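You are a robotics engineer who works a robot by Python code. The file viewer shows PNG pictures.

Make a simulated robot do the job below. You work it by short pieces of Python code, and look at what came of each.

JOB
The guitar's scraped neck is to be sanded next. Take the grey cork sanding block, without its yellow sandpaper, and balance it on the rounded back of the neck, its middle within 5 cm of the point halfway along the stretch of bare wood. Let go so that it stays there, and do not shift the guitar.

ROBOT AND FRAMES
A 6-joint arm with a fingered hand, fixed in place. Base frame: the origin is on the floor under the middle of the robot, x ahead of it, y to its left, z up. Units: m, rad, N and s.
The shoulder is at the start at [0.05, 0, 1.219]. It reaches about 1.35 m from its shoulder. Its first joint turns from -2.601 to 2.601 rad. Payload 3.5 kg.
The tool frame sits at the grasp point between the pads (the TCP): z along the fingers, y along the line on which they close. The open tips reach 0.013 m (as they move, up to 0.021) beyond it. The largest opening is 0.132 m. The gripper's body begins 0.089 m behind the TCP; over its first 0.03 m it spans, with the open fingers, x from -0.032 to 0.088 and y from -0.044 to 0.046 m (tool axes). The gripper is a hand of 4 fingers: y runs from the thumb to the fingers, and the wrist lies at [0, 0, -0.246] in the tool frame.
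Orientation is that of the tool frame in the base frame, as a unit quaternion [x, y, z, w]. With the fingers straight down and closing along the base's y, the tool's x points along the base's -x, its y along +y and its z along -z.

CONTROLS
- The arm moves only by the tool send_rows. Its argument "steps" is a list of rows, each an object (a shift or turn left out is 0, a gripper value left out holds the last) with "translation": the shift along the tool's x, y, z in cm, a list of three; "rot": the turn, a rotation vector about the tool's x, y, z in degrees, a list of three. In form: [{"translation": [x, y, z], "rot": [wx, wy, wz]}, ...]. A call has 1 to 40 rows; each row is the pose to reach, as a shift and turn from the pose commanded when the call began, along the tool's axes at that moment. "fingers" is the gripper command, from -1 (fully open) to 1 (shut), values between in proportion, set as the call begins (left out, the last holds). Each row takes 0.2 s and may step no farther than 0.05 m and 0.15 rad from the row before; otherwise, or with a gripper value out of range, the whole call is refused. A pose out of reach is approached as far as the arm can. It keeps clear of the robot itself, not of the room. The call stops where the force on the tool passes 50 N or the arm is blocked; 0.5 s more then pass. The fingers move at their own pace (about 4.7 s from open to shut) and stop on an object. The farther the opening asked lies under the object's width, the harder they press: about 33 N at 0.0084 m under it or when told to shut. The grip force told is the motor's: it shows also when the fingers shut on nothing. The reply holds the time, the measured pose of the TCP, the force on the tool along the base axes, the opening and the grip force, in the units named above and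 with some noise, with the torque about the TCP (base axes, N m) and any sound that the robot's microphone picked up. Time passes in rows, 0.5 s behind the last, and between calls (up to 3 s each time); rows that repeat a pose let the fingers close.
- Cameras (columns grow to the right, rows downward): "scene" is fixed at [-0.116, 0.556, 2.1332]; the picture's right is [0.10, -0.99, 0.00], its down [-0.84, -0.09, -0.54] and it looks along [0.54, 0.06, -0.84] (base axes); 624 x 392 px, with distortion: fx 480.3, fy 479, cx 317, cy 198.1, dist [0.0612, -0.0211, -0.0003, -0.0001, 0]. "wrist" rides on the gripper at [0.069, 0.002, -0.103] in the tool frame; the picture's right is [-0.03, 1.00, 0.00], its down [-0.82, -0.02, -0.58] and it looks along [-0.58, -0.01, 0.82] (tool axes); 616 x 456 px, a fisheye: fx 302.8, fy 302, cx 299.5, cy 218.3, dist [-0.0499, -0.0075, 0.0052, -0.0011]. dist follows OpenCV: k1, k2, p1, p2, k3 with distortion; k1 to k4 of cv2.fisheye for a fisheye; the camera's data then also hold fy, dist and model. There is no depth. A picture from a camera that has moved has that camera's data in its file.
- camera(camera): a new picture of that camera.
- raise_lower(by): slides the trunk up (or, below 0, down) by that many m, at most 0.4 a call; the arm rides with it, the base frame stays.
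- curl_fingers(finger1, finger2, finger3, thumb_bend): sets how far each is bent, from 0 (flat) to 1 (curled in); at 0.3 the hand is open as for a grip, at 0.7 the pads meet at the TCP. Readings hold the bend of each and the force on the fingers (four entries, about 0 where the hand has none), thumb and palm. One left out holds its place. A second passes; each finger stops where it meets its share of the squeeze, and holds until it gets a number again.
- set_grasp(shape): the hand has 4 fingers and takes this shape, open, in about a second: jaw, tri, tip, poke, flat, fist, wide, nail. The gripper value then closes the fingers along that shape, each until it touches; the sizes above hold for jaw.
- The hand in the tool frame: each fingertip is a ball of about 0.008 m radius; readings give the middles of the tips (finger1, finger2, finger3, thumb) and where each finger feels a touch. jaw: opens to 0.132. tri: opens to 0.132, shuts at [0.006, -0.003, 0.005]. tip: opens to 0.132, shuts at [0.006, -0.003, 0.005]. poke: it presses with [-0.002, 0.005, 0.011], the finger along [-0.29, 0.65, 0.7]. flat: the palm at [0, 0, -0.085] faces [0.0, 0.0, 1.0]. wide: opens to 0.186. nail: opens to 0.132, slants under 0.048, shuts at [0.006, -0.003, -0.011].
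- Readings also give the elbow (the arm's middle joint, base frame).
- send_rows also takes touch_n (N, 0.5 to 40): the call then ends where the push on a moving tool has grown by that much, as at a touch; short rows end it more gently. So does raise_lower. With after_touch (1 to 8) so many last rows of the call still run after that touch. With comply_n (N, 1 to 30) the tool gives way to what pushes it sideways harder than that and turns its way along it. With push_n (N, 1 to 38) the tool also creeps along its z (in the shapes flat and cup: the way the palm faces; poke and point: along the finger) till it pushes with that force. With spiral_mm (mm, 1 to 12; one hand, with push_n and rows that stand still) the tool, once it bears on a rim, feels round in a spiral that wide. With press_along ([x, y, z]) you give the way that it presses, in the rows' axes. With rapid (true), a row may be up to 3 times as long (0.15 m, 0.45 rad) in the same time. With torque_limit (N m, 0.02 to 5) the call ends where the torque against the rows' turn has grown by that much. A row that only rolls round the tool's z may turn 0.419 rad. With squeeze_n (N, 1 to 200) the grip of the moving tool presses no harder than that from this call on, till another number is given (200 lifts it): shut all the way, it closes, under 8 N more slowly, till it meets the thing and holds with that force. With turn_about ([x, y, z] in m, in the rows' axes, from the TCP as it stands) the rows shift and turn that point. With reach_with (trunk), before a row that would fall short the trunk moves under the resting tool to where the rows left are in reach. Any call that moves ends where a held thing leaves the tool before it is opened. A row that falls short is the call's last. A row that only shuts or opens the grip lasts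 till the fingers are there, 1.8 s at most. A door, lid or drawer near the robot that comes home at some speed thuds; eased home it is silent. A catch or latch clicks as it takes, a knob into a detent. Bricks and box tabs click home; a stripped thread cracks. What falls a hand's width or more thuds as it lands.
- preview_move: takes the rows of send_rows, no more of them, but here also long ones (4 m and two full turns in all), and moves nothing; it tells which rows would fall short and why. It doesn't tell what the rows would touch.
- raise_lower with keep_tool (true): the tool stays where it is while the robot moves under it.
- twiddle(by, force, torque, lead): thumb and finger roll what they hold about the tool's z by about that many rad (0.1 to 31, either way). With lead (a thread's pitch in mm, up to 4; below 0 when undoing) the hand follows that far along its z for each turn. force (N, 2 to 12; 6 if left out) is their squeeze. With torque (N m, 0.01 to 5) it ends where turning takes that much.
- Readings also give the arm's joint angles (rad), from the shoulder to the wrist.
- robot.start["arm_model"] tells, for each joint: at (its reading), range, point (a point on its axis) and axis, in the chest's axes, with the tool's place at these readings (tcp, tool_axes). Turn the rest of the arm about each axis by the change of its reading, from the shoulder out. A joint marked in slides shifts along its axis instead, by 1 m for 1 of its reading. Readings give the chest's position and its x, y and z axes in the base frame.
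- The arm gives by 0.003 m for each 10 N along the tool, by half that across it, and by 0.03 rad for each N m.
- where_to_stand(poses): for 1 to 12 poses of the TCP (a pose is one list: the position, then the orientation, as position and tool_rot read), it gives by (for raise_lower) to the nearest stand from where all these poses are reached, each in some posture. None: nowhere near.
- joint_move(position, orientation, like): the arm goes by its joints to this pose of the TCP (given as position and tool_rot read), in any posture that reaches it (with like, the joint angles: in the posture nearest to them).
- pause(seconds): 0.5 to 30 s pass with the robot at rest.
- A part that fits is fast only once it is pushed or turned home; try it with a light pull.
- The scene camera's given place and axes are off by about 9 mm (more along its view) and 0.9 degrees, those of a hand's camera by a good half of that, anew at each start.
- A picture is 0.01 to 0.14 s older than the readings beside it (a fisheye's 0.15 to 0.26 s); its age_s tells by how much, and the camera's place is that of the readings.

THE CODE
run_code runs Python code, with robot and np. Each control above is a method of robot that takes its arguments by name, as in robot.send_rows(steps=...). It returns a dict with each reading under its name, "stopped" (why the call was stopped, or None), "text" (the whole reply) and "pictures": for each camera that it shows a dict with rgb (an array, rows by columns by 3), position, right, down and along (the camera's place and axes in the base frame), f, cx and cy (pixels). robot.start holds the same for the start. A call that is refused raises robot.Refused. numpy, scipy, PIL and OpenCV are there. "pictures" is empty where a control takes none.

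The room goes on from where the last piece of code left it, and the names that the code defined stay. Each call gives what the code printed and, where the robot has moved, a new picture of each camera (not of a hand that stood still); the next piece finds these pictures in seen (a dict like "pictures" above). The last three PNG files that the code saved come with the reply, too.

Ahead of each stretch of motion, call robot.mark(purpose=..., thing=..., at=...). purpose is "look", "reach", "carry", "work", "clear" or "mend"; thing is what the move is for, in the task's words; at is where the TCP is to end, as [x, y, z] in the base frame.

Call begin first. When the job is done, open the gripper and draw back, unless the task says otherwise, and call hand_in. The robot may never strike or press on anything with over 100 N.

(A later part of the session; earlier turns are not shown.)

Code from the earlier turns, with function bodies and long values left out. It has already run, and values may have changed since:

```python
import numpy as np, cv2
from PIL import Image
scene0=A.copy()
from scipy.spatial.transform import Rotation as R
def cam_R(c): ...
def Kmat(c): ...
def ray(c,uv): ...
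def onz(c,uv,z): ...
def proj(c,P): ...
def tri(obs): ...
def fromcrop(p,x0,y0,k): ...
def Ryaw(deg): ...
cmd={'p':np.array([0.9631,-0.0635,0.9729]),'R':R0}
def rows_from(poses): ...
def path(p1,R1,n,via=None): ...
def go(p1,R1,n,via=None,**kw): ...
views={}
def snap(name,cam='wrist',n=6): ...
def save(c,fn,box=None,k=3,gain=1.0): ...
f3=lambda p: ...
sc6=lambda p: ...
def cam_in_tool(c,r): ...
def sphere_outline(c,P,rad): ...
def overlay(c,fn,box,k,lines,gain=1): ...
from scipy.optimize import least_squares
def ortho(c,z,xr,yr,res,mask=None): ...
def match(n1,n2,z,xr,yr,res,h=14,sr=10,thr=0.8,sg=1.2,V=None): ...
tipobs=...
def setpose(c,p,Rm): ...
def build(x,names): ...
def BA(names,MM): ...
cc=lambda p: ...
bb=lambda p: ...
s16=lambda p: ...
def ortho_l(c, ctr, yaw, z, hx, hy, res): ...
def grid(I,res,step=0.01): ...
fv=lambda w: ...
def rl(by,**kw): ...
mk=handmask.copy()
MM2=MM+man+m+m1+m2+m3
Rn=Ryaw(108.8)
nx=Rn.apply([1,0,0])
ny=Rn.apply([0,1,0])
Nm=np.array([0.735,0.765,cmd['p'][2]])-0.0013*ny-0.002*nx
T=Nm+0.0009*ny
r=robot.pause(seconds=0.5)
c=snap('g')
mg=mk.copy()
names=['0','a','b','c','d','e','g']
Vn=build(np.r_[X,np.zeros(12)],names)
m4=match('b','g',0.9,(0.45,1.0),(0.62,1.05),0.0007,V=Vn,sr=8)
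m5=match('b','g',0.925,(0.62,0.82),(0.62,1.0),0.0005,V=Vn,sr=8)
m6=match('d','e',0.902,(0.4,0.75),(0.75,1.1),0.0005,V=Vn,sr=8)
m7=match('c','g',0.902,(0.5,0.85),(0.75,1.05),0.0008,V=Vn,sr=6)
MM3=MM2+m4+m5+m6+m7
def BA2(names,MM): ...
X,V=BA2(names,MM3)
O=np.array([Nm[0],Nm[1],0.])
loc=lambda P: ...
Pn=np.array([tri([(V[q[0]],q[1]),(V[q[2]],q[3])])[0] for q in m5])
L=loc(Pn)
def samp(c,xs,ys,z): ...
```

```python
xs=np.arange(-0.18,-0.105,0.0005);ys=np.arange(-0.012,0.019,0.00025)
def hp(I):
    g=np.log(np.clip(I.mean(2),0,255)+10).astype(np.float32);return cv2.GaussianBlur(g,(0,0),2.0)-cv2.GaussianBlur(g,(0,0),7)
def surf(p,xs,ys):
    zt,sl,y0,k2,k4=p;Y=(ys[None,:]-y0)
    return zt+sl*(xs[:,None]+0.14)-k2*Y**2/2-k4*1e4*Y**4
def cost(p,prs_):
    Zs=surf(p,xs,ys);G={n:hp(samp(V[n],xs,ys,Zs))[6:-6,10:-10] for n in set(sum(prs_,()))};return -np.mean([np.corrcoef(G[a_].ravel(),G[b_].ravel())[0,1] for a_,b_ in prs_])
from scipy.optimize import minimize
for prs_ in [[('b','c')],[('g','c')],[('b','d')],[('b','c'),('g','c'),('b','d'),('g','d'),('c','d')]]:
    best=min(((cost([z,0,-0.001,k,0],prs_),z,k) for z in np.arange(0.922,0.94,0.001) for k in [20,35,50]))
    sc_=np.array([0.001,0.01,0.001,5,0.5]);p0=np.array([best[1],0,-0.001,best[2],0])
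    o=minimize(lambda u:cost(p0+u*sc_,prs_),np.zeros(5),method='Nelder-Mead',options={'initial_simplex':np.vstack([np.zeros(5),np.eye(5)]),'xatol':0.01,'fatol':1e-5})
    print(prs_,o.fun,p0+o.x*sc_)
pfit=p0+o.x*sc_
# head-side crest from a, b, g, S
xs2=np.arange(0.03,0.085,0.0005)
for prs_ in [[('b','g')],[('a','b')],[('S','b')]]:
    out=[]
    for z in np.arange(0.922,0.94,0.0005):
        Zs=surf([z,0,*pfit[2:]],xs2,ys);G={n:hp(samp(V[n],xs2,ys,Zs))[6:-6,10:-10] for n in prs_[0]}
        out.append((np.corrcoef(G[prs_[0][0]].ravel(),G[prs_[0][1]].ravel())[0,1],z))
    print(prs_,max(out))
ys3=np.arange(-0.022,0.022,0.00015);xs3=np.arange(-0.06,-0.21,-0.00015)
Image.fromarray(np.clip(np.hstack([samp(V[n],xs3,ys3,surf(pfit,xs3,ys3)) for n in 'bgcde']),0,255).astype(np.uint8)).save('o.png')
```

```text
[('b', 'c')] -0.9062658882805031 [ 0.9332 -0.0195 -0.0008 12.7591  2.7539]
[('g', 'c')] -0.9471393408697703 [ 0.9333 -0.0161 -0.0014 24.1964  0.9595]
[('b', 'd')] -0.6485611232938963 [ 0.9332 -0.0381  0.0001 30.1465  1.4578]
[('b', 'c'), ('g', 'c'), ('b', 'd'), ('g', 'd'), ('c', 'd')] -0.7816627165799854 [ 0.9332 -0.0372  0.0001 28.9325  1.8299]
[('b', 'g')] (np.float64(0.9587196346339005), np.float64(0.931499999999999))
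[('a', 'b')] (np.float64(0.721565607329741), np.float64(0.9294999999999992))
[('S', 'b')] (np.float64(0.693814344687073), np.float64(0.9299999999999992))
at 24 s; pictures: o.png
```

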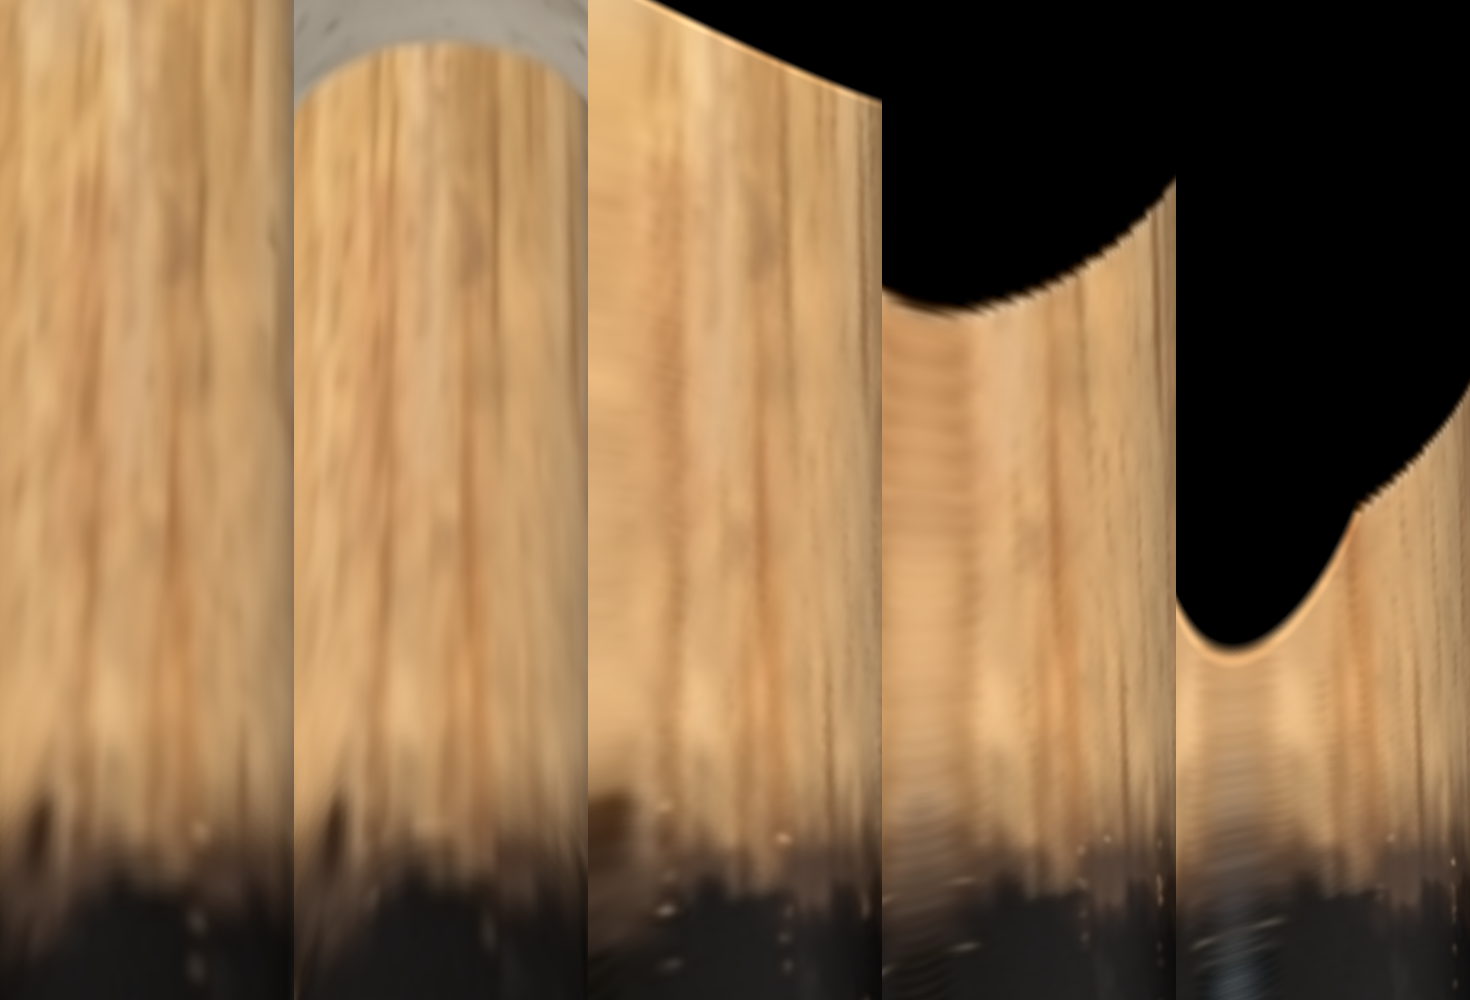

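```python
T=cmd['p']-0.0035*ny
robot.mark(purpose='carry',thing='grey cork sanding block',at=[T[0],T[1],0.949])
r=go(T,Rn,1)
r=rl(0.953-cmd['p'][2],touch_n=3)
r=robot.pause(seconds=0.6);print(r['text'])
c=snap('h');c['mask']=mg
def locate(n,ref='g'):
    # pose of a new wrist picture from the bench features of a known one
    p,Rr=views[n]['cmd'];pr,_=views[ref]['cmd']
    c0=setpose(views[n],V[ref]['position']+(p-pr),R.from_matrix(cam_R(V[ref])))
    W={ref:V[ref],n:c0,'b':V['b']}
    ms=match(ref,n,0.9,(0.5,0.95),(0.66,1.0),0.0006,V=W,sr=8)
    ms=[q for q in ms if abs(loc(onz(V[ref],q[1],0.9))[0,1])>0.04]
    u1=np.array([q[1] for q in ms]);u2=np.array([q[3] for q in ms]);P=onz(V[ref],u1,0.9005)
    mk_=lambda e:setpose(c0,c0['position']+e[:3],R.from_rotvec(e[3:])*R.from_matrix(cam_R(c0)))
    o=least_squares(lambda e:np.r_[(proj(mk_(e),P)-u2).ravel(),e[3:]/0.003*0.2],np.zeros(6),loss='cauchy',f_scale=0.2,x_scale=0.001)
    print('locate',len(ms),o.x*1000,np.median(np.abs(o.fun)));V[n]=mk_(o.x);return V[n]
def edges(c,xr,z,yl,yr,w=0.003):
    xs=np.arange(xr[0],xr[1],0.0005);out=[]
    for yc in (yl,yr):
        ys=np.arange(yc-w,yc+w,0.00005);I=samp(c,xs,ys,z)
        g=np.linalg.norm(np.gradient(cv2.GaussianBlur(I,(0,0),3),axis=1),axis=2);out.append(np.median(ys[g.argmax(1)]))
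    return np.array([out[0],out[1],np.mean(out),out[1]-out[0]])*1000
locate('h')
for n in 'gh':
    zt=views[n]['cmd'][0][2]+0.0018; yb={'g':0.002,'h':-0.0015}[n]
    print(n,'neck front',edges(V[n],(0.018,0.035),0.917,-0.025,0.021),'back',edges(V[n],(-0.105,-0.085),0.917,-0.026,0.023),'block',edges(V[n],(-0.008,0.008),zt,yb-0.0497,yb+0.0497,0.002))
Image.fromarray(np.hstack([grid(ortho_l(V['h'],Nm,108.8,0.917,0.1,0.06,0.00015),0.00015,0.0105),grid(ortho_l(V['h'],Nm,108.8,zt,0.1,0.06,0.00015),0.00015,0.0105)])).save('o.png')
```

```text
clock: 24.2
position: [0.7377, 0.7673, 0.9759]
tool_rot: [0.814, -0.582, 0.0, -0.001]
wrist_force: [0.1, 0.7, -1.3]
wrist_torque: [0.03, 0.0, -0.01]
grip_width: 0.0972
grasp_force: 5.0
shape: jaw
bend: [0.41, 0.41, 0.4, 0.4]
finger forces: [3.7, 3.7, 4.4, 0.1, 3.0, 0.1]
fingertips: [[0.0172, 0.0553, 0.0055], [-0.0179, 0.0556, 0.0052], [-0.0179, -0.0573, 0.005], [0.0179, -0.0573, 0.0045]]
touch: [[0.0189, 0.049, 0.0052], [-0.0174, 0.0503, 0.0051], [-0.0182, -0.0511, 0.0046], [0.0185, -0.052, 0.0048]]
joint angles: [-0.84, 0.0, 0.26, 0.291, 0.0, -1.567, -2.632]
elbow: [0.6707, 0.692, 1.2239]
joints allow a turn about the tool's z of: [5.585, -0.349]
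trunk travel left (down, up): [-0.887, 0.083]
chest position: [0.0004, -0.0002, 1.2214]
chest axes: [[1.0, 0.0, -0.0002], [0.0, 1.0, 0.0], [0.0002, 0.0, 1.0]]
clock: 26.1
position: [0.7377, 0.7677, 0.9535]
tool_rot: [0.814, -0.582, 0.0, -0.001]
wrist_force: [-0.4, 0.3, -1.0]
wrist_torque: [-0.05, 0.01, 0.02]
grip_width: 0.0972
grasp_force: 4.9
shape: jaw
bend: [0.41, 0.41, 0.4, 0.4]
finger forces: [3.7, 3.7, 4.4, 0.0, 3.0, 0.1]
fingertips: [[0.0172, 0.0553, 0.0055], [-0.0179, 0.0556, 0.0052], [-0.0179, -0.0573, 0.005], [0.0179, -0.0573, 0.0045]]
touch: [[0.0182, 0.0495, 0.0049], [-0.0169, 0.0501, 0.0048], [-0.0193, -0.0508, 0.0048], [0.0184, -0.0512, 0.0053]]
joint angles: [-0.84, 0.0, 0.26, 0.29, 0.0, -1.567, -2.632]
elbow: [0.6677, 0.6909, 1.1989]
trunk travel left (down, up): [-0.864, 0.106]
chest position: [-0.0013, -0.0002, 1.1999]
chest axes: [[1.0, 0.0, 0.0], [0.0, 1.0, 0.0], [0.0, 0.0, 1.0]]
clock: 26.7
position: [0.7377, 0.7677, 0.9535]
tool_rot: [0.814, -0.582, 0.0, -0.001]
wrist_force: [-0.1, 0.5, -0.8]
mean force: [0.1, 0.26, -0.23]
wrist_torque: [0.01, 0.0, 0.01]
grip_width: 0.0972
grasp_force: 5.1
shape: jaw
bend: [0.41, 0.41, 0.4, 0.4]
finger forces: [3.7, 3.7, 4.4, 0.0, 3.0, 0.0]
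fingertips: [[0.0172, 0.0553, 0.0055], [-0.0179, 0.0556, 0.0052], [-0.0179, -0.0573, 0.005], [0.0179, -0.0573, 0.0045]]
touch: [[0.0181, 0.049, 0.0048], [-0.017, 0.0494, 0.0062], [-0.0189, -0.0512, 0.0052], [0.0181, -0.0507, 0.0052]]
joint angles: [-0.84, 0.0, 0.26, 0.29, 0.0, -1.567, -2.632]
elbow: [0.6709, 0.6918, 1.2008]
trunk travel left (down, up): [-0.864, 0.106]
chest position: [-0.0013, -0.0002, 1.2]
chest axes: [[1.0, 0.0, 0.0], [0.0, 1.0, 0.0], [0.0, 0.0, 1.0]]
locate 131 [ 0.5935  0.4001  0.4581 -0.991   0.1978 -0.2517] 0.08571722664447634
g neck front [-24.9    20.85   -2.025  45.75 ] back [-26.5   22.4   -2.05  48.9 ] block [-48.4     51.575    1.5875  99.975 ]
h neck front [-24.75  20.95  -1.9   45.7 ] back [-26.4     21.525   -2.4375  47.925 ] block [-52.7   47.6   -2.55 100.3 ]
at 27 s; pictures: scene, wrist, o.png
```

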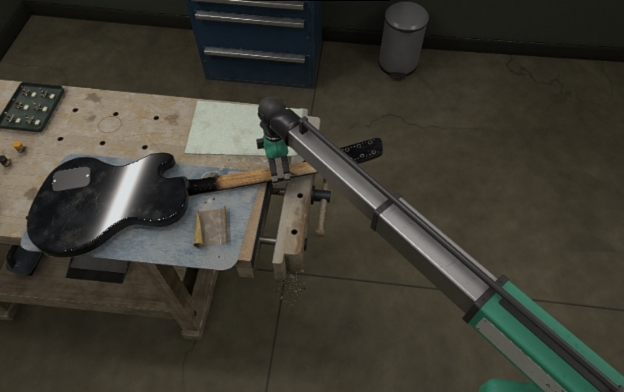

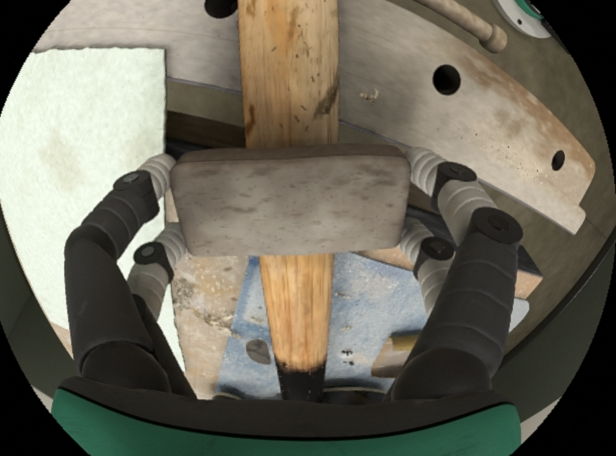

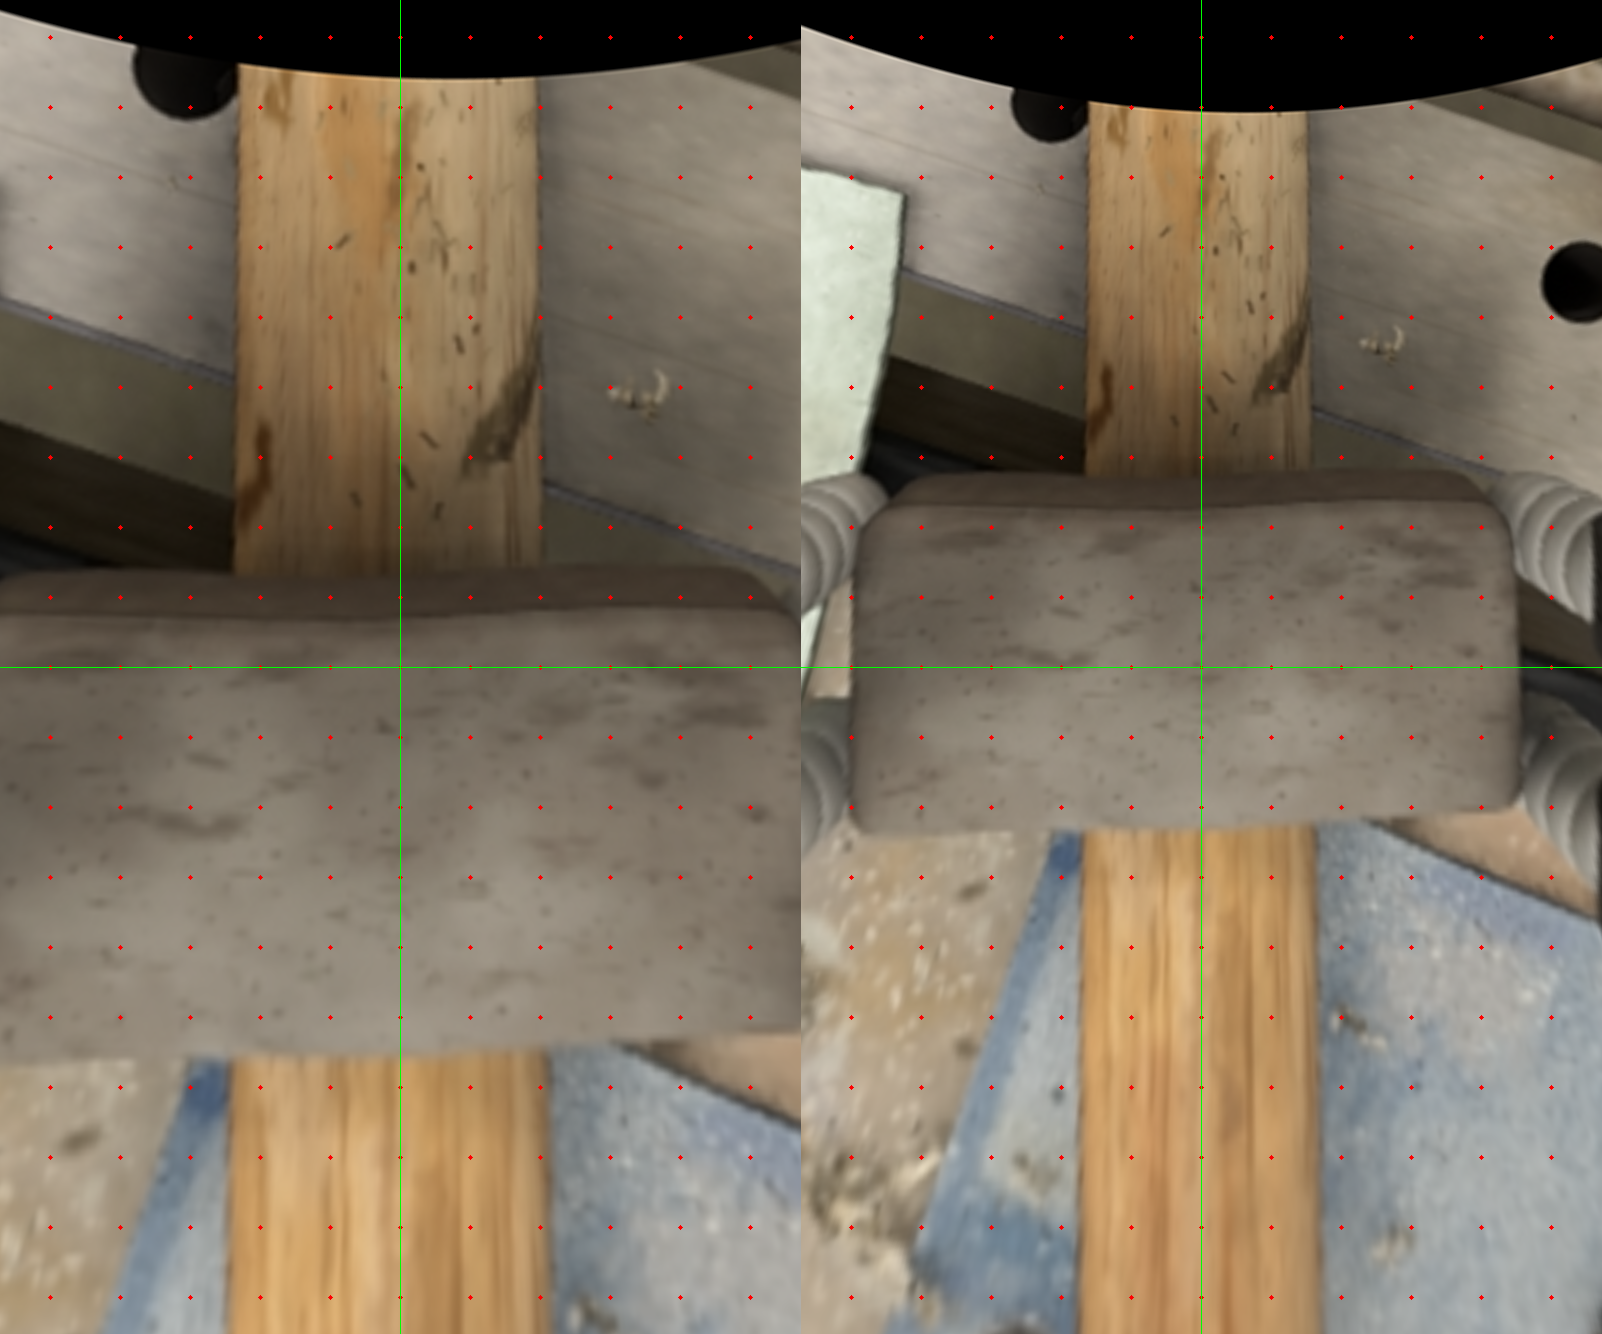

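```python
robot.mark(purpose='carry',thing='grey cork sanding block',at=[T[0],T[1],0.9485])
r=rl(-0.0045,touch_n=2)
r=robot.pause(seconds=0.6);print(r['text'])
```

```text
clock: 27.6
position: [0.7376, 0.7659, 0.9487]
tool_rot: [0.814, -0.582, 0.0, -0.001]
wrist_force: [-0.4, 0.4, -0.6]
wrist_torque: [-0.01, -0.01, -0.02]
grip_width: 0.0972
grasp_force: 5.1
shape: jaw
bend: [0.41, 0.41, 0.4, 0.4]
finger forces: [3.7, 3.7, 4.5, 0.1, 3.0, 0.0]
fingertips: [[0.0172, 0.0553, 0.0055], [-0.0179, 0.0556, 0.0052], [-0.0179, -0.0573, 0.005], [0.0179, -0.0573, 0.0045]]
touch: [[0.0189, 0.0491, 0.0049], [-0.0172, 0.0503, 0.0047], [-0.0188, -0.0505, 0.0045], [0.0184, -0.0513, 0.0046]]
joint angles: [-0.84, 0.0, 0.26, 0.29, 0.0, -1.567, -2.632]
elbow: [0.6694, 0.6888, 1.1948]
trunk travel left (down, up): [-0.86, 0.11]
chest position: [-0.0012, -0.0007, 1.1943]
chest axes: [[1.0, 0.0, 0.0], [0.0, 1.0, 0.0], [0.0, 0.0, 1.0]]
clock: 28.2
position: [0.7375, 0.7659, 0.9489]
tool_rot: [0.814, -0.582, 0.0, -0.001]
wrist_force: [-1.0, -0.9, 0.1]
mean force: [0.06, -0.04, -0.21]
wrist_torque: [0.02, -0.02, -0.03]
grip_width: 0.0972
grasp_force: 5.3
shape: jaw
bend: [0.41, 0.41, 0.4, 0.4]
finger forces: [3.7, 3.6, 4.4, 0.0, 3.0, 0.1]
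fingertips: [[0.0172, 0.0553, 0.0055], [-0.0179, 0.0556, 0.0052], [-0.0179, -0.0573, 0.005], [0.0179, -0.0573, 0.0045]]
touch: [[0.0187, 0.0494, 0.0045], [-0.0179, 0.0504, 0.0045], [-0.0189, -0.0508, 0.0052], [0.0178, -0.0507, 0.0053]]
joint angles: [-0.84, 0.0, 0.26, 0.29, 0.0, -1.567, -2.632]
elbow: [0.6694, 0.6888, 1.1948]
trunk travel left (down, up): [-0.86, 0.11]
chest position: [-0.0012, -0.0007, 1.1944]
chest axes: [[1.0, 0.0, 0.0], [0.0, 1.0, 0.0], [0.0, 0.0, 1.0]]
at 28 s; pictures: scene, wrist
```

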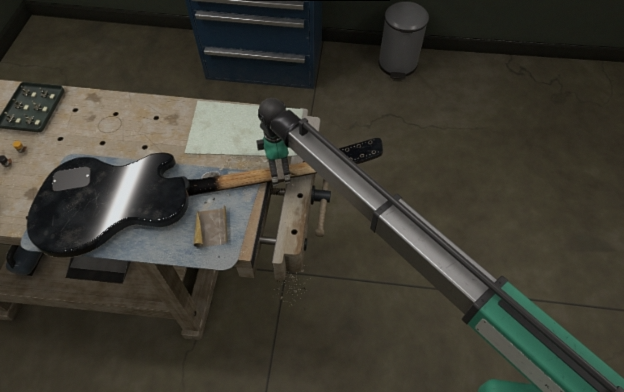

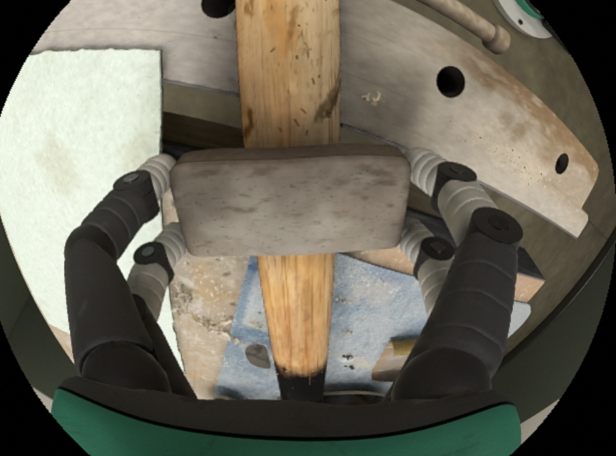

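```python
r=rl(-0.001,touch_n=2)
r=robot.pause(seconds=0.6);print(r['text'])
c=snap('i');c['mask']=mg;locate('i')
n='i';zt=views[n]['cmd'][0][2]+0.0018;yb=-0.002
print(n,'neck front',edges(V[n],(0.018,0.035),0.917,-0.025,0.021),'block',edges(V[n],(-0.008,0.008),zt,yb-0.0497,yb+0.0497,0.002))
def blkshift(n1,n2):
    g=lambda n:views[n]['rgb'].mean(2).astype(np.float32)
    out=[]
    for x0,x1 in [(195,260),(260,325),(325,390)]:
        A_=g(n1)[170:240,x0:x1];B_=g(n2)[170:240,x0:x1]
        f=lambda I:I-cv2.GaussianBlur(I,(0,0),4)
        Wm=np.eye(2,3,dtype=np.float32);out.append(cv2.findTransformECC(f(A_),f(B_),Wm,cv2.MOTION_TRANSLATION)[1][:,2].round(2).tolist())
    return np.array(out)
print(blkshift('h','i'))
```

```text
clock: 28.8
position: [0.7378, 0.7673, 0.9473]
tool_rot: [0.814, -0.582, 0.0, -0.001]
wrist_force: [-0.1, -0.6, 0.5]
wrist_torque: [0.0, 0.04, -0.01]
grip_width: 0.0972
grasp_force: 4.5
shape: jaw
bend: [0.41, 0.41, 0.4, 0.4]
finger forces: [3.8, 3.6, 4.3, 0.0, 3.0, 0.0]
fingertips: [[0.0172, 0.0553, 0.0055], [-0.0179, 0.0556, 0.0052], [-0.0179, -0.0573, 0.005], [0.0179, -0.0573, 0.0045]]
touch: [[0.0178, 0.0489, 0.0046], [-0.0169, 0.0505, 0.005], [-0.0191, -0.0512, 0.0046], [0.0172, -0.0504, 0.0056]]
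joint angles: [-0.84, 0.0, 0.26, 0.29, 0.0, -1.567, -2.632]
elbow: [0.6698, 0.6923, 1.1917]
trunk travel left (down, up): [-0.859, 0.111]
chest position: [-0.001, -0.0001, 1.1943]
chest axes: [[1.0, 0.0, 0.0], [0.0, 1.0, 0.0], [0.0, 0.0, 1.0]]
clock: 29.4
position: [0.7378, 0.7673, 0.9474]
tool_rot: [0.814, -0.582, 0.0, -0.002]
wrist_force: [0.2, 0.5, 0.3]
mean force: [0.04, 0.16, 1.01]
wrist_torque: [-0.01, -0.01, -0.01]
grip_width: 0.0972
grasp_force: 5.3
shape: jaw
bend: [0.41, 0.41, 0.4, 0.4]
finger forces: [3.7, 3.7, 4.4, 0.0, 3.0, 0.0]
fingertips: [[0.0172, 0.0553, 0.0055], [-0.0179, 0.0556, 0.0052], [-0.0179, -0.0573, 0.005], [0.0179, -0.0573, 0.0045]]
touch: [[0.0183, 0.0484, 0.0047], [-0.0168, 0.0504, 0.0054], [-0.0192, -0.0501, 0.0058], [0.017, -0.0515, 0.0048]]
joint angles: [-0.84, 0.0, 0.26, 0.29, 0.0, -1.567, -2.632]
elbow: [0.6698, 0.6923, 1.1917]
trunk travel left (down, up): [-0.859, 0.111]
chest position: [-0.0011, -0.0002, 1.1944]
chest axes: [[1.0, 0.0, 0.0], [0.0, 1.0, 0.0], [0.0, 0.0, 1.0]]
locate 133 [ 0.5927  0.3601 -0.3743 -1.7777  0.3283 -0.1585] 0.07412404734742495
i neck front [-24.65   20.8    -1.925  45.45 ] block [-52.25   47.4    -2.425  99.65 ]
[[-0.02  0.19]
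 [ 0.02  0.19]
 [ 0.01  0.19]]
at 29 s; pictures: scene, wrist
```

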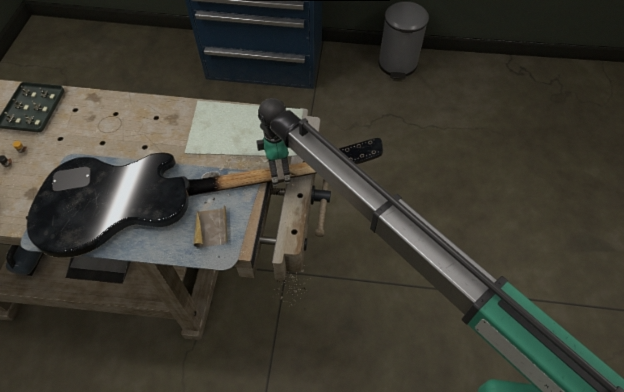

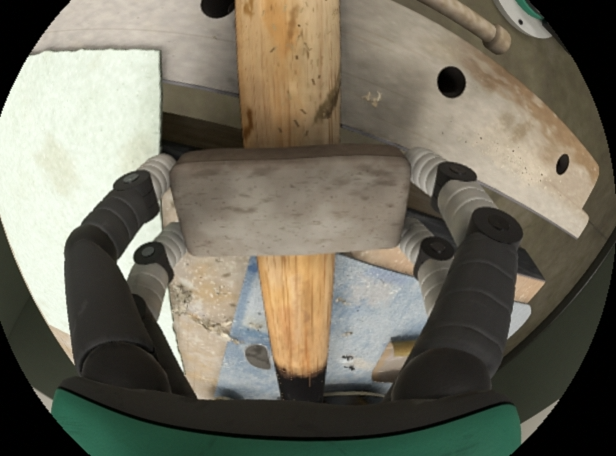

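```python
robot.mark(purpose='clear',thing='grey cork sanding block',at=cmd['p'].tolist())
r=robot.send_rows(steps=[{'translation':[0,0,0]}],fingers=-1);print(r['text'])
c=snap('j');save(c,'j.png',(70,60,540,340),4)
print(blkshift('i','j'))
```

```text
clock: 30.8
position: [0.7378, 0.7674, 0.9474]
tool_rot: [0.814, -0.582, 0.0, -0.001]
wrist_force: [-0.8, 0.2, 0.0]
mean force: [0.1, 0.0, 0.41]
wrist_torque: [0.0, 0.01, -0.03]
grip_width: 0.1309
grasp_force: 0.0
shape: jaw
bend: [0.3, 0.3, 0.29, 0.31]
finger forces: [0.0, 0.1, 0.1, 0.1, 0.0, 0.0]
fingertips: [[0.0179, 0.0739, 0.0062], [-0.0178, 0.0738, 0.0049], [-0.0177, -0.0742, 0.0048], [0.0182, -0.0734, 0.0058]]
joint angles: [-0.84, 0.0, 0.26, 0.29, 0.0, -1.567, -2.632]
elbow: [0.6698, 0.6923, 1.1917]
joints allow a turn about the tool's z of: [5.585, -0.349]
trunk travel left (down, up): [-0.859, 0.111]
chest position: [-0.001, -0.0001, 1.1944]
chest axes: [[1.0, 0.0, 0.0], [0.0, 1.0, 0.0], [0.0, 0.0, 1.0]]
Traceback (most recent call last):
  File "code29", line 5, in <module>
    print(blkshift('i','j'))
          ~~~~~~~~^^^^^^^^^
  File "code28", line 13, in blkshift
    Wm=np.eye(2,3,dtype=np.float32);out.append(cv2.findTransformECC(f(A_),f(B_),Wm,cv2.MOTION_TRANSLATION)[1][:,2].round(2).tolist())
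                                               ~~~~~~~~~~~~~~~~~~~~^^^^^^^^^^^^^^^^^^^^^^^^^^^^^^^^^^^^^^^
cv2.error: OpenCV(4.12.0) /io/opencv/modules/video/src/ecc.cpp:589: error: (-7:Iterations do not converge) The algorithm stopped before its convergence. The correlation is going to be minimized. Images may be uncorrelated or non-overlapped in function 'findTransformECC'
at 31 s; pictures: scene, wrist, j.png
```

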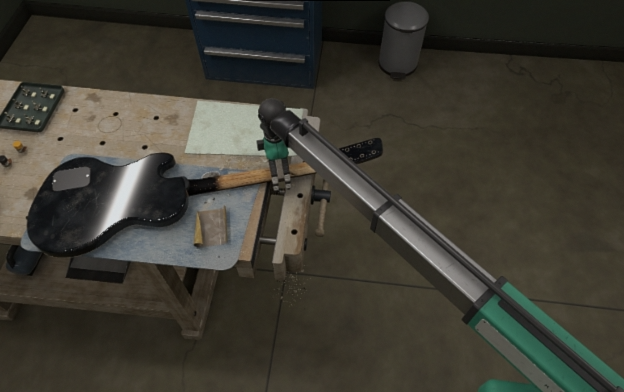

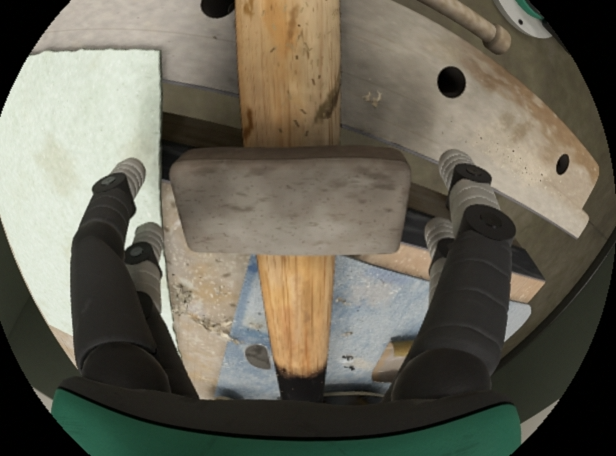

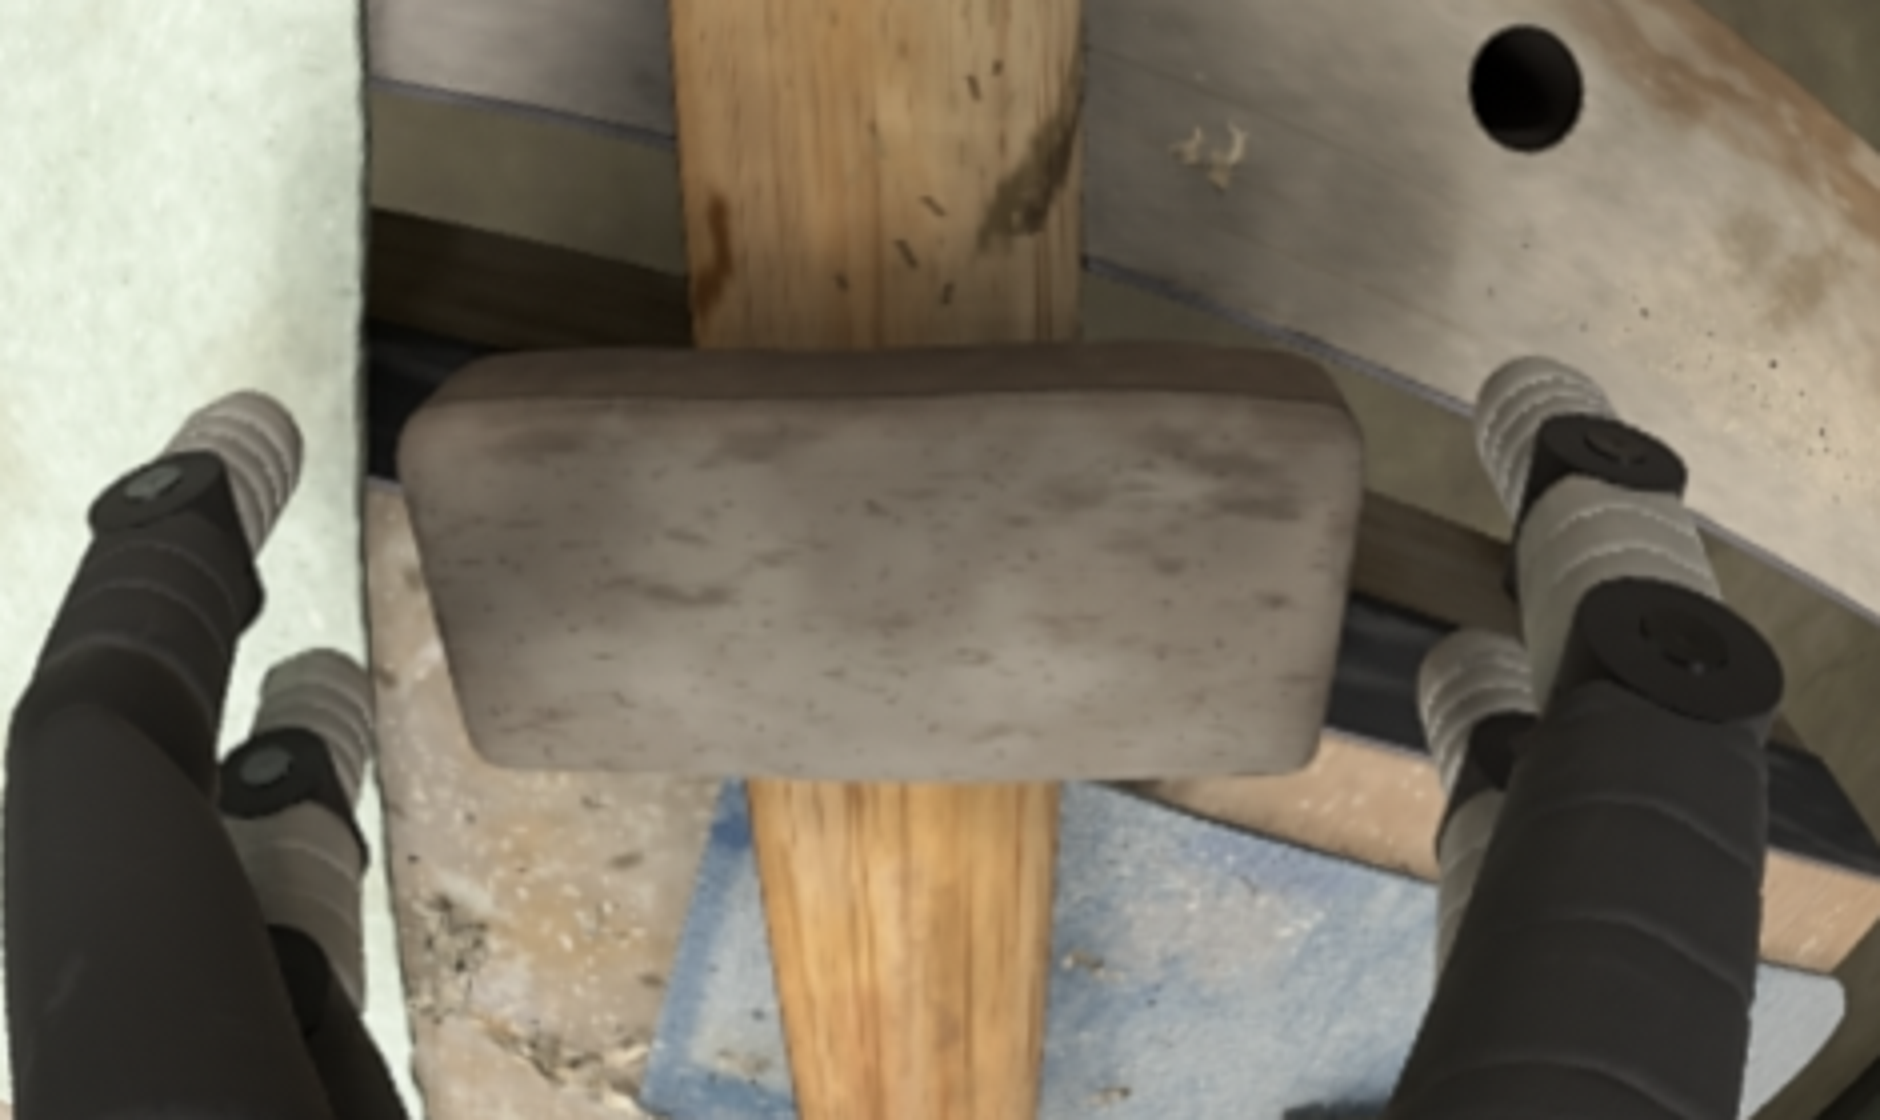

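```python
robot.mark(purpose='clear',thing='grey cork sanding block',at=(cmd['p']+[0,0,0.105]).tolist())
r=rl(0.105)
for k,t in enumerate([2.0,0.5,0.7]):
    r=robot.pause(seconds=t);snap('k%d'%k)
def flow(n1,n2,pts):
    g=lambda n:(lambda I:np.clip(128+6*(I-cv2.GaussianBlur(I,(0,0),4)),0,255).astype(np.uint8))(views[n]['rgb'].mean(2))
    p=np.array(pts,np.float32).reshape(-1,1,2);q,st,_=cv2.calcOpticalFlowPyrLK(g(n1),g(n2),p,None,winSize=(21,21),maxLevel=1)
    return (q-p).reshape(-1,2).round(2).tolist()
views['k2']['mask']=mg;locate('k2')
Pb=np.array([O+y*ny+[0,0,0.95] for y in (-0.037,-0.002,0.033)]);uv=proj(V['k2'],Pb)
print(np.array(flow('k0','k1',uv)),np.array(flow('k1','k2',uv)))
print('neck now',edges(V['k2'],(0.04,0.06),0.917,-0.025,0.021),'before',edges(V['b'],(0.04,0.06),0.917,-0.025,0.021))
s1=snap('S1','scene')
Image.fromarray(np.vstack([scene0[120:290,10:400],s1['rgb'][120:290,10:400]]).astype(np.uint8)).resize((1560,1360),Image.BICUBIC).save('cmp.png')
Image.fromarray(np.hstack([grid(ortho_l(V[n],Nm,108.8,z,0.25,0.07,0.0004),0.0004,0.05) for n,z in [('S',0.932),('b',0.932),('k2',0.932),('k2',0.95)]])).save('o.png')
```

```text
clock: 32.6
position: [0.7377, 0.7673, 1.0525]
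tool_rot: [0.814, -0.582, 0.0, -0.002]
wrist_force: [0.5, -0.3, 0.2]
wrist_torque: [-0.01, -0.01, 0.0]
grip_width: 0.131
grasp_force: 0.0
shape: jaw
bend: [0.3, 0.3, 0.29, 0.3]
finger forces: [0.0, 0.0, 0.0, 0.0, 0.1, 0.0]
fingertips: [[0.0179, 0.0739, 0.0062], [-0.0178, 0.0738, 0.0049], [-0.0177, -0.0742, 0.0048], [0.0182, -0.0734, 0.0058]]
joint angles: [-0.841, 0.0, 0.26, 0.29, 0.0, -1.567, -2.632]
elbow: [0.6696, 0.6925, 1.3006]
trunk travel left (down, up): [-0.964, 0.006]
chest position: [0.0001, 0.0008, 1.2989]
chest axes: [[1.0, 0.0, -0.0001], [0.0, 1.0, -0.0001], [0.0001, 0.0001, 1.0]]
locate 80 [ 0.11   -0.9341  0.7014  5.2704 -2.3106  0.3206] 0.07900676819912178
[[ 0.01  0.04]
 [ 0.01 -0.  ]
 [-0.04  0.01]] [[-0.01 -0.03]
 [-0.01 -0.  ]
 [ 0.03 -0.  ]]
neck now [-24.225  19.425  -2.4    43.65 ] before [-23.925  19.675  -2.125  43.6  ]
at 36 s; pictures: scene, wrist, cmp.png, o.png
```

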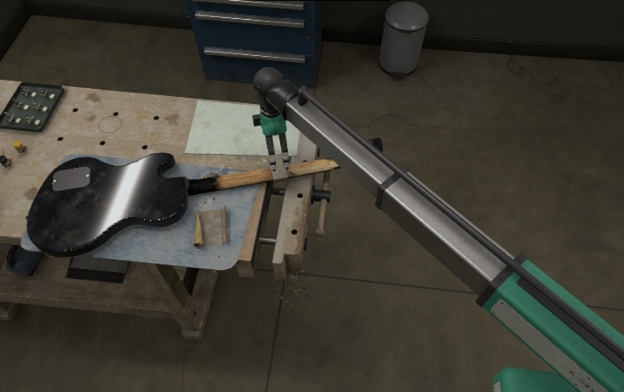

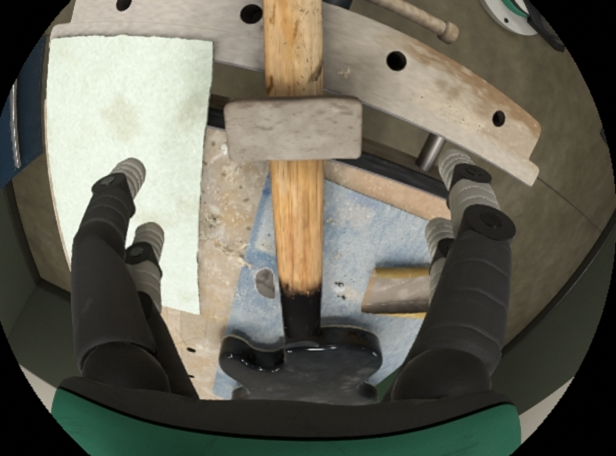

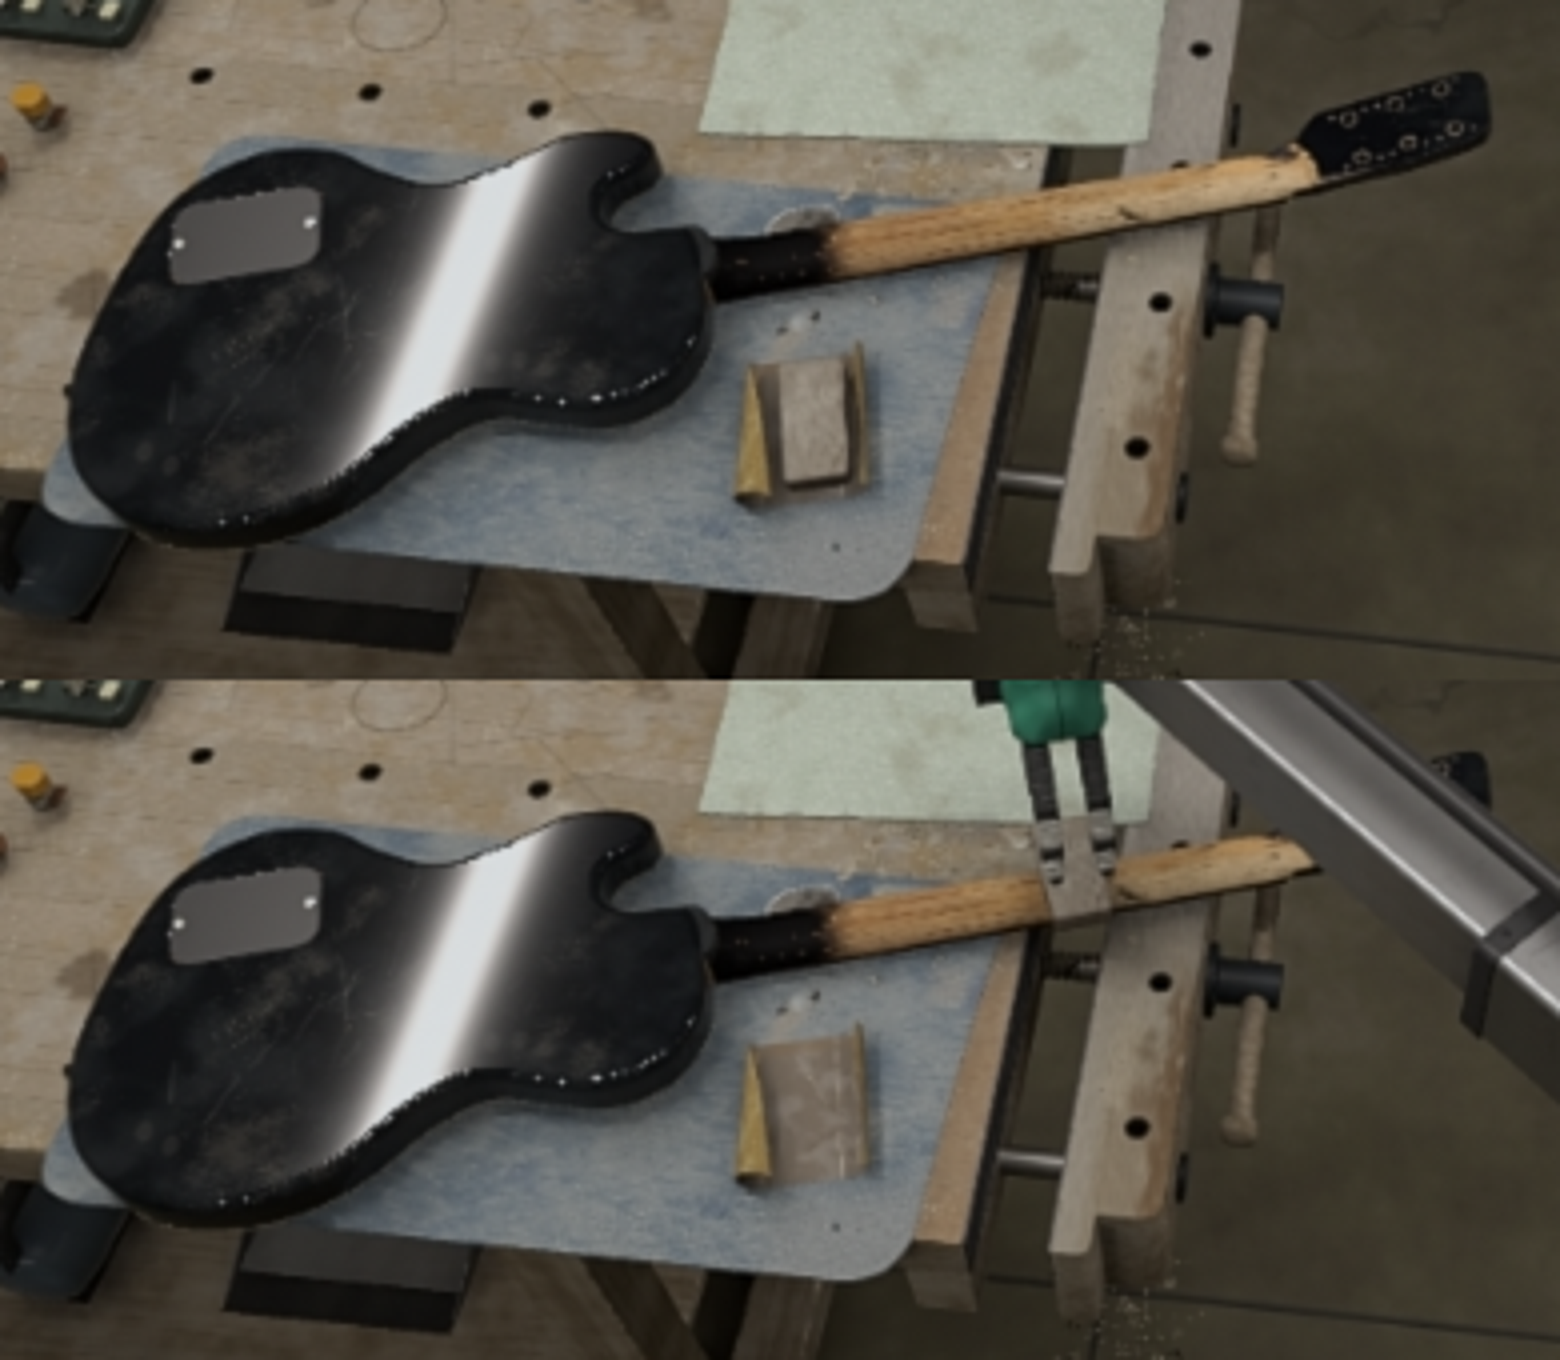

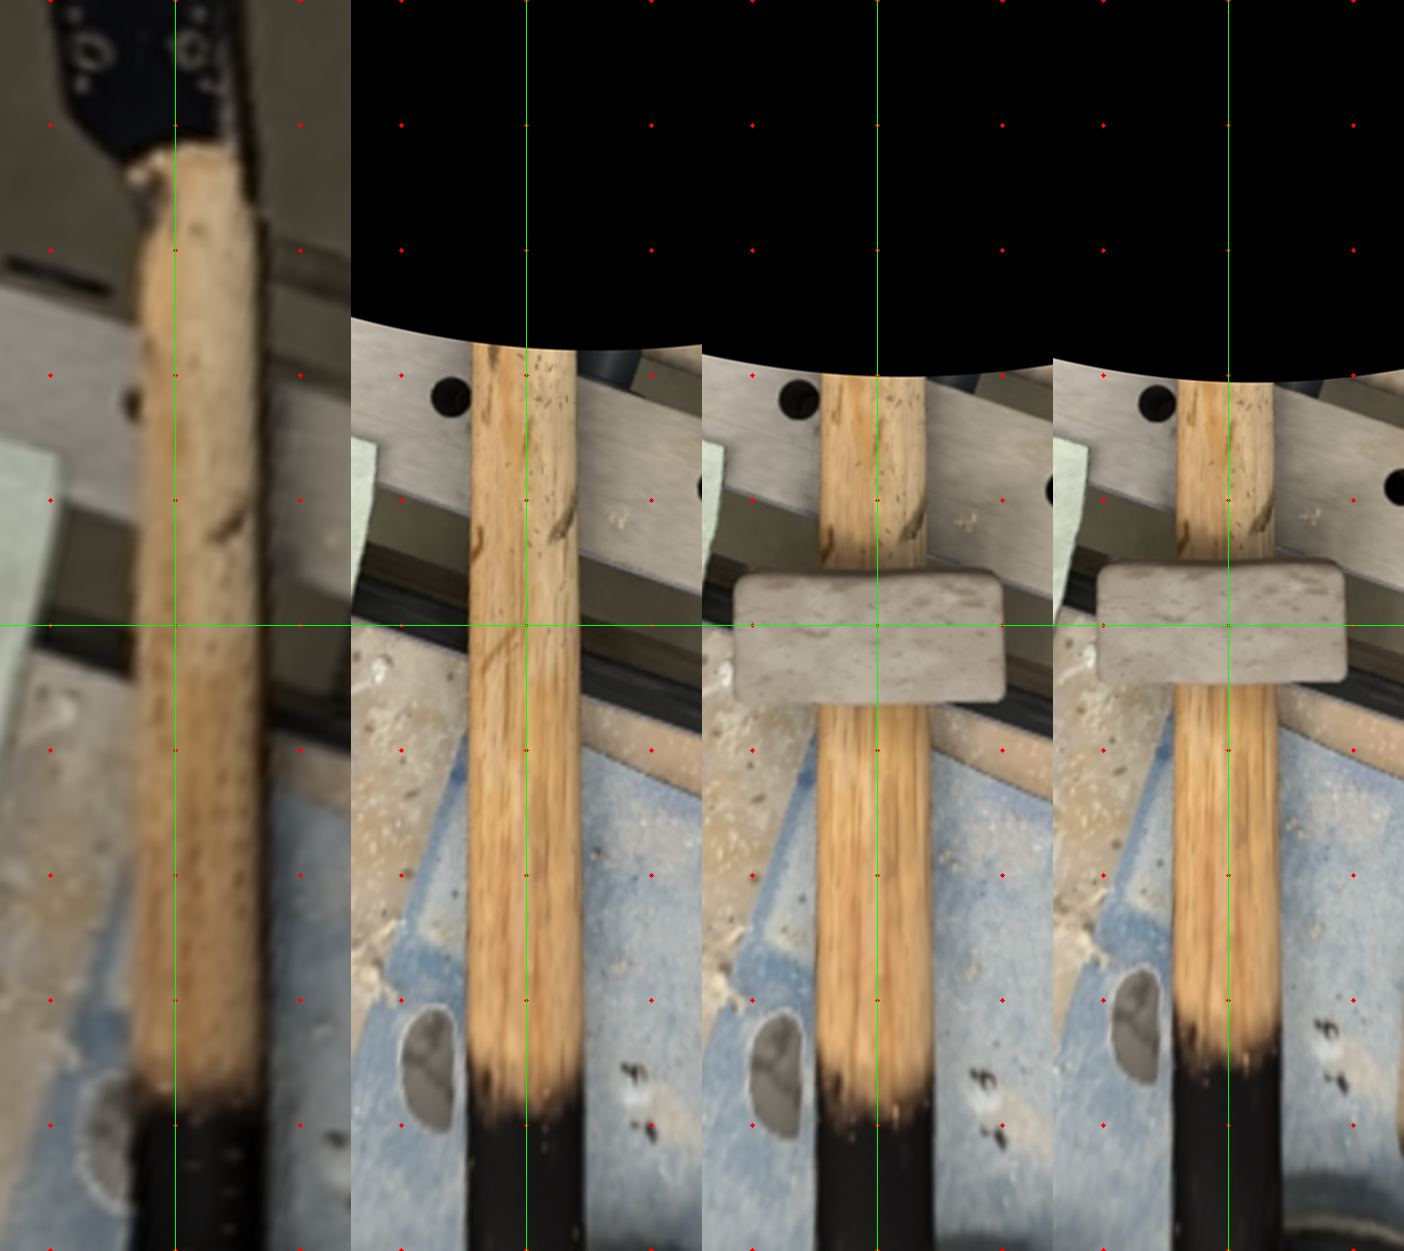

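Request:
hand_in()

```text
Handed in.
```

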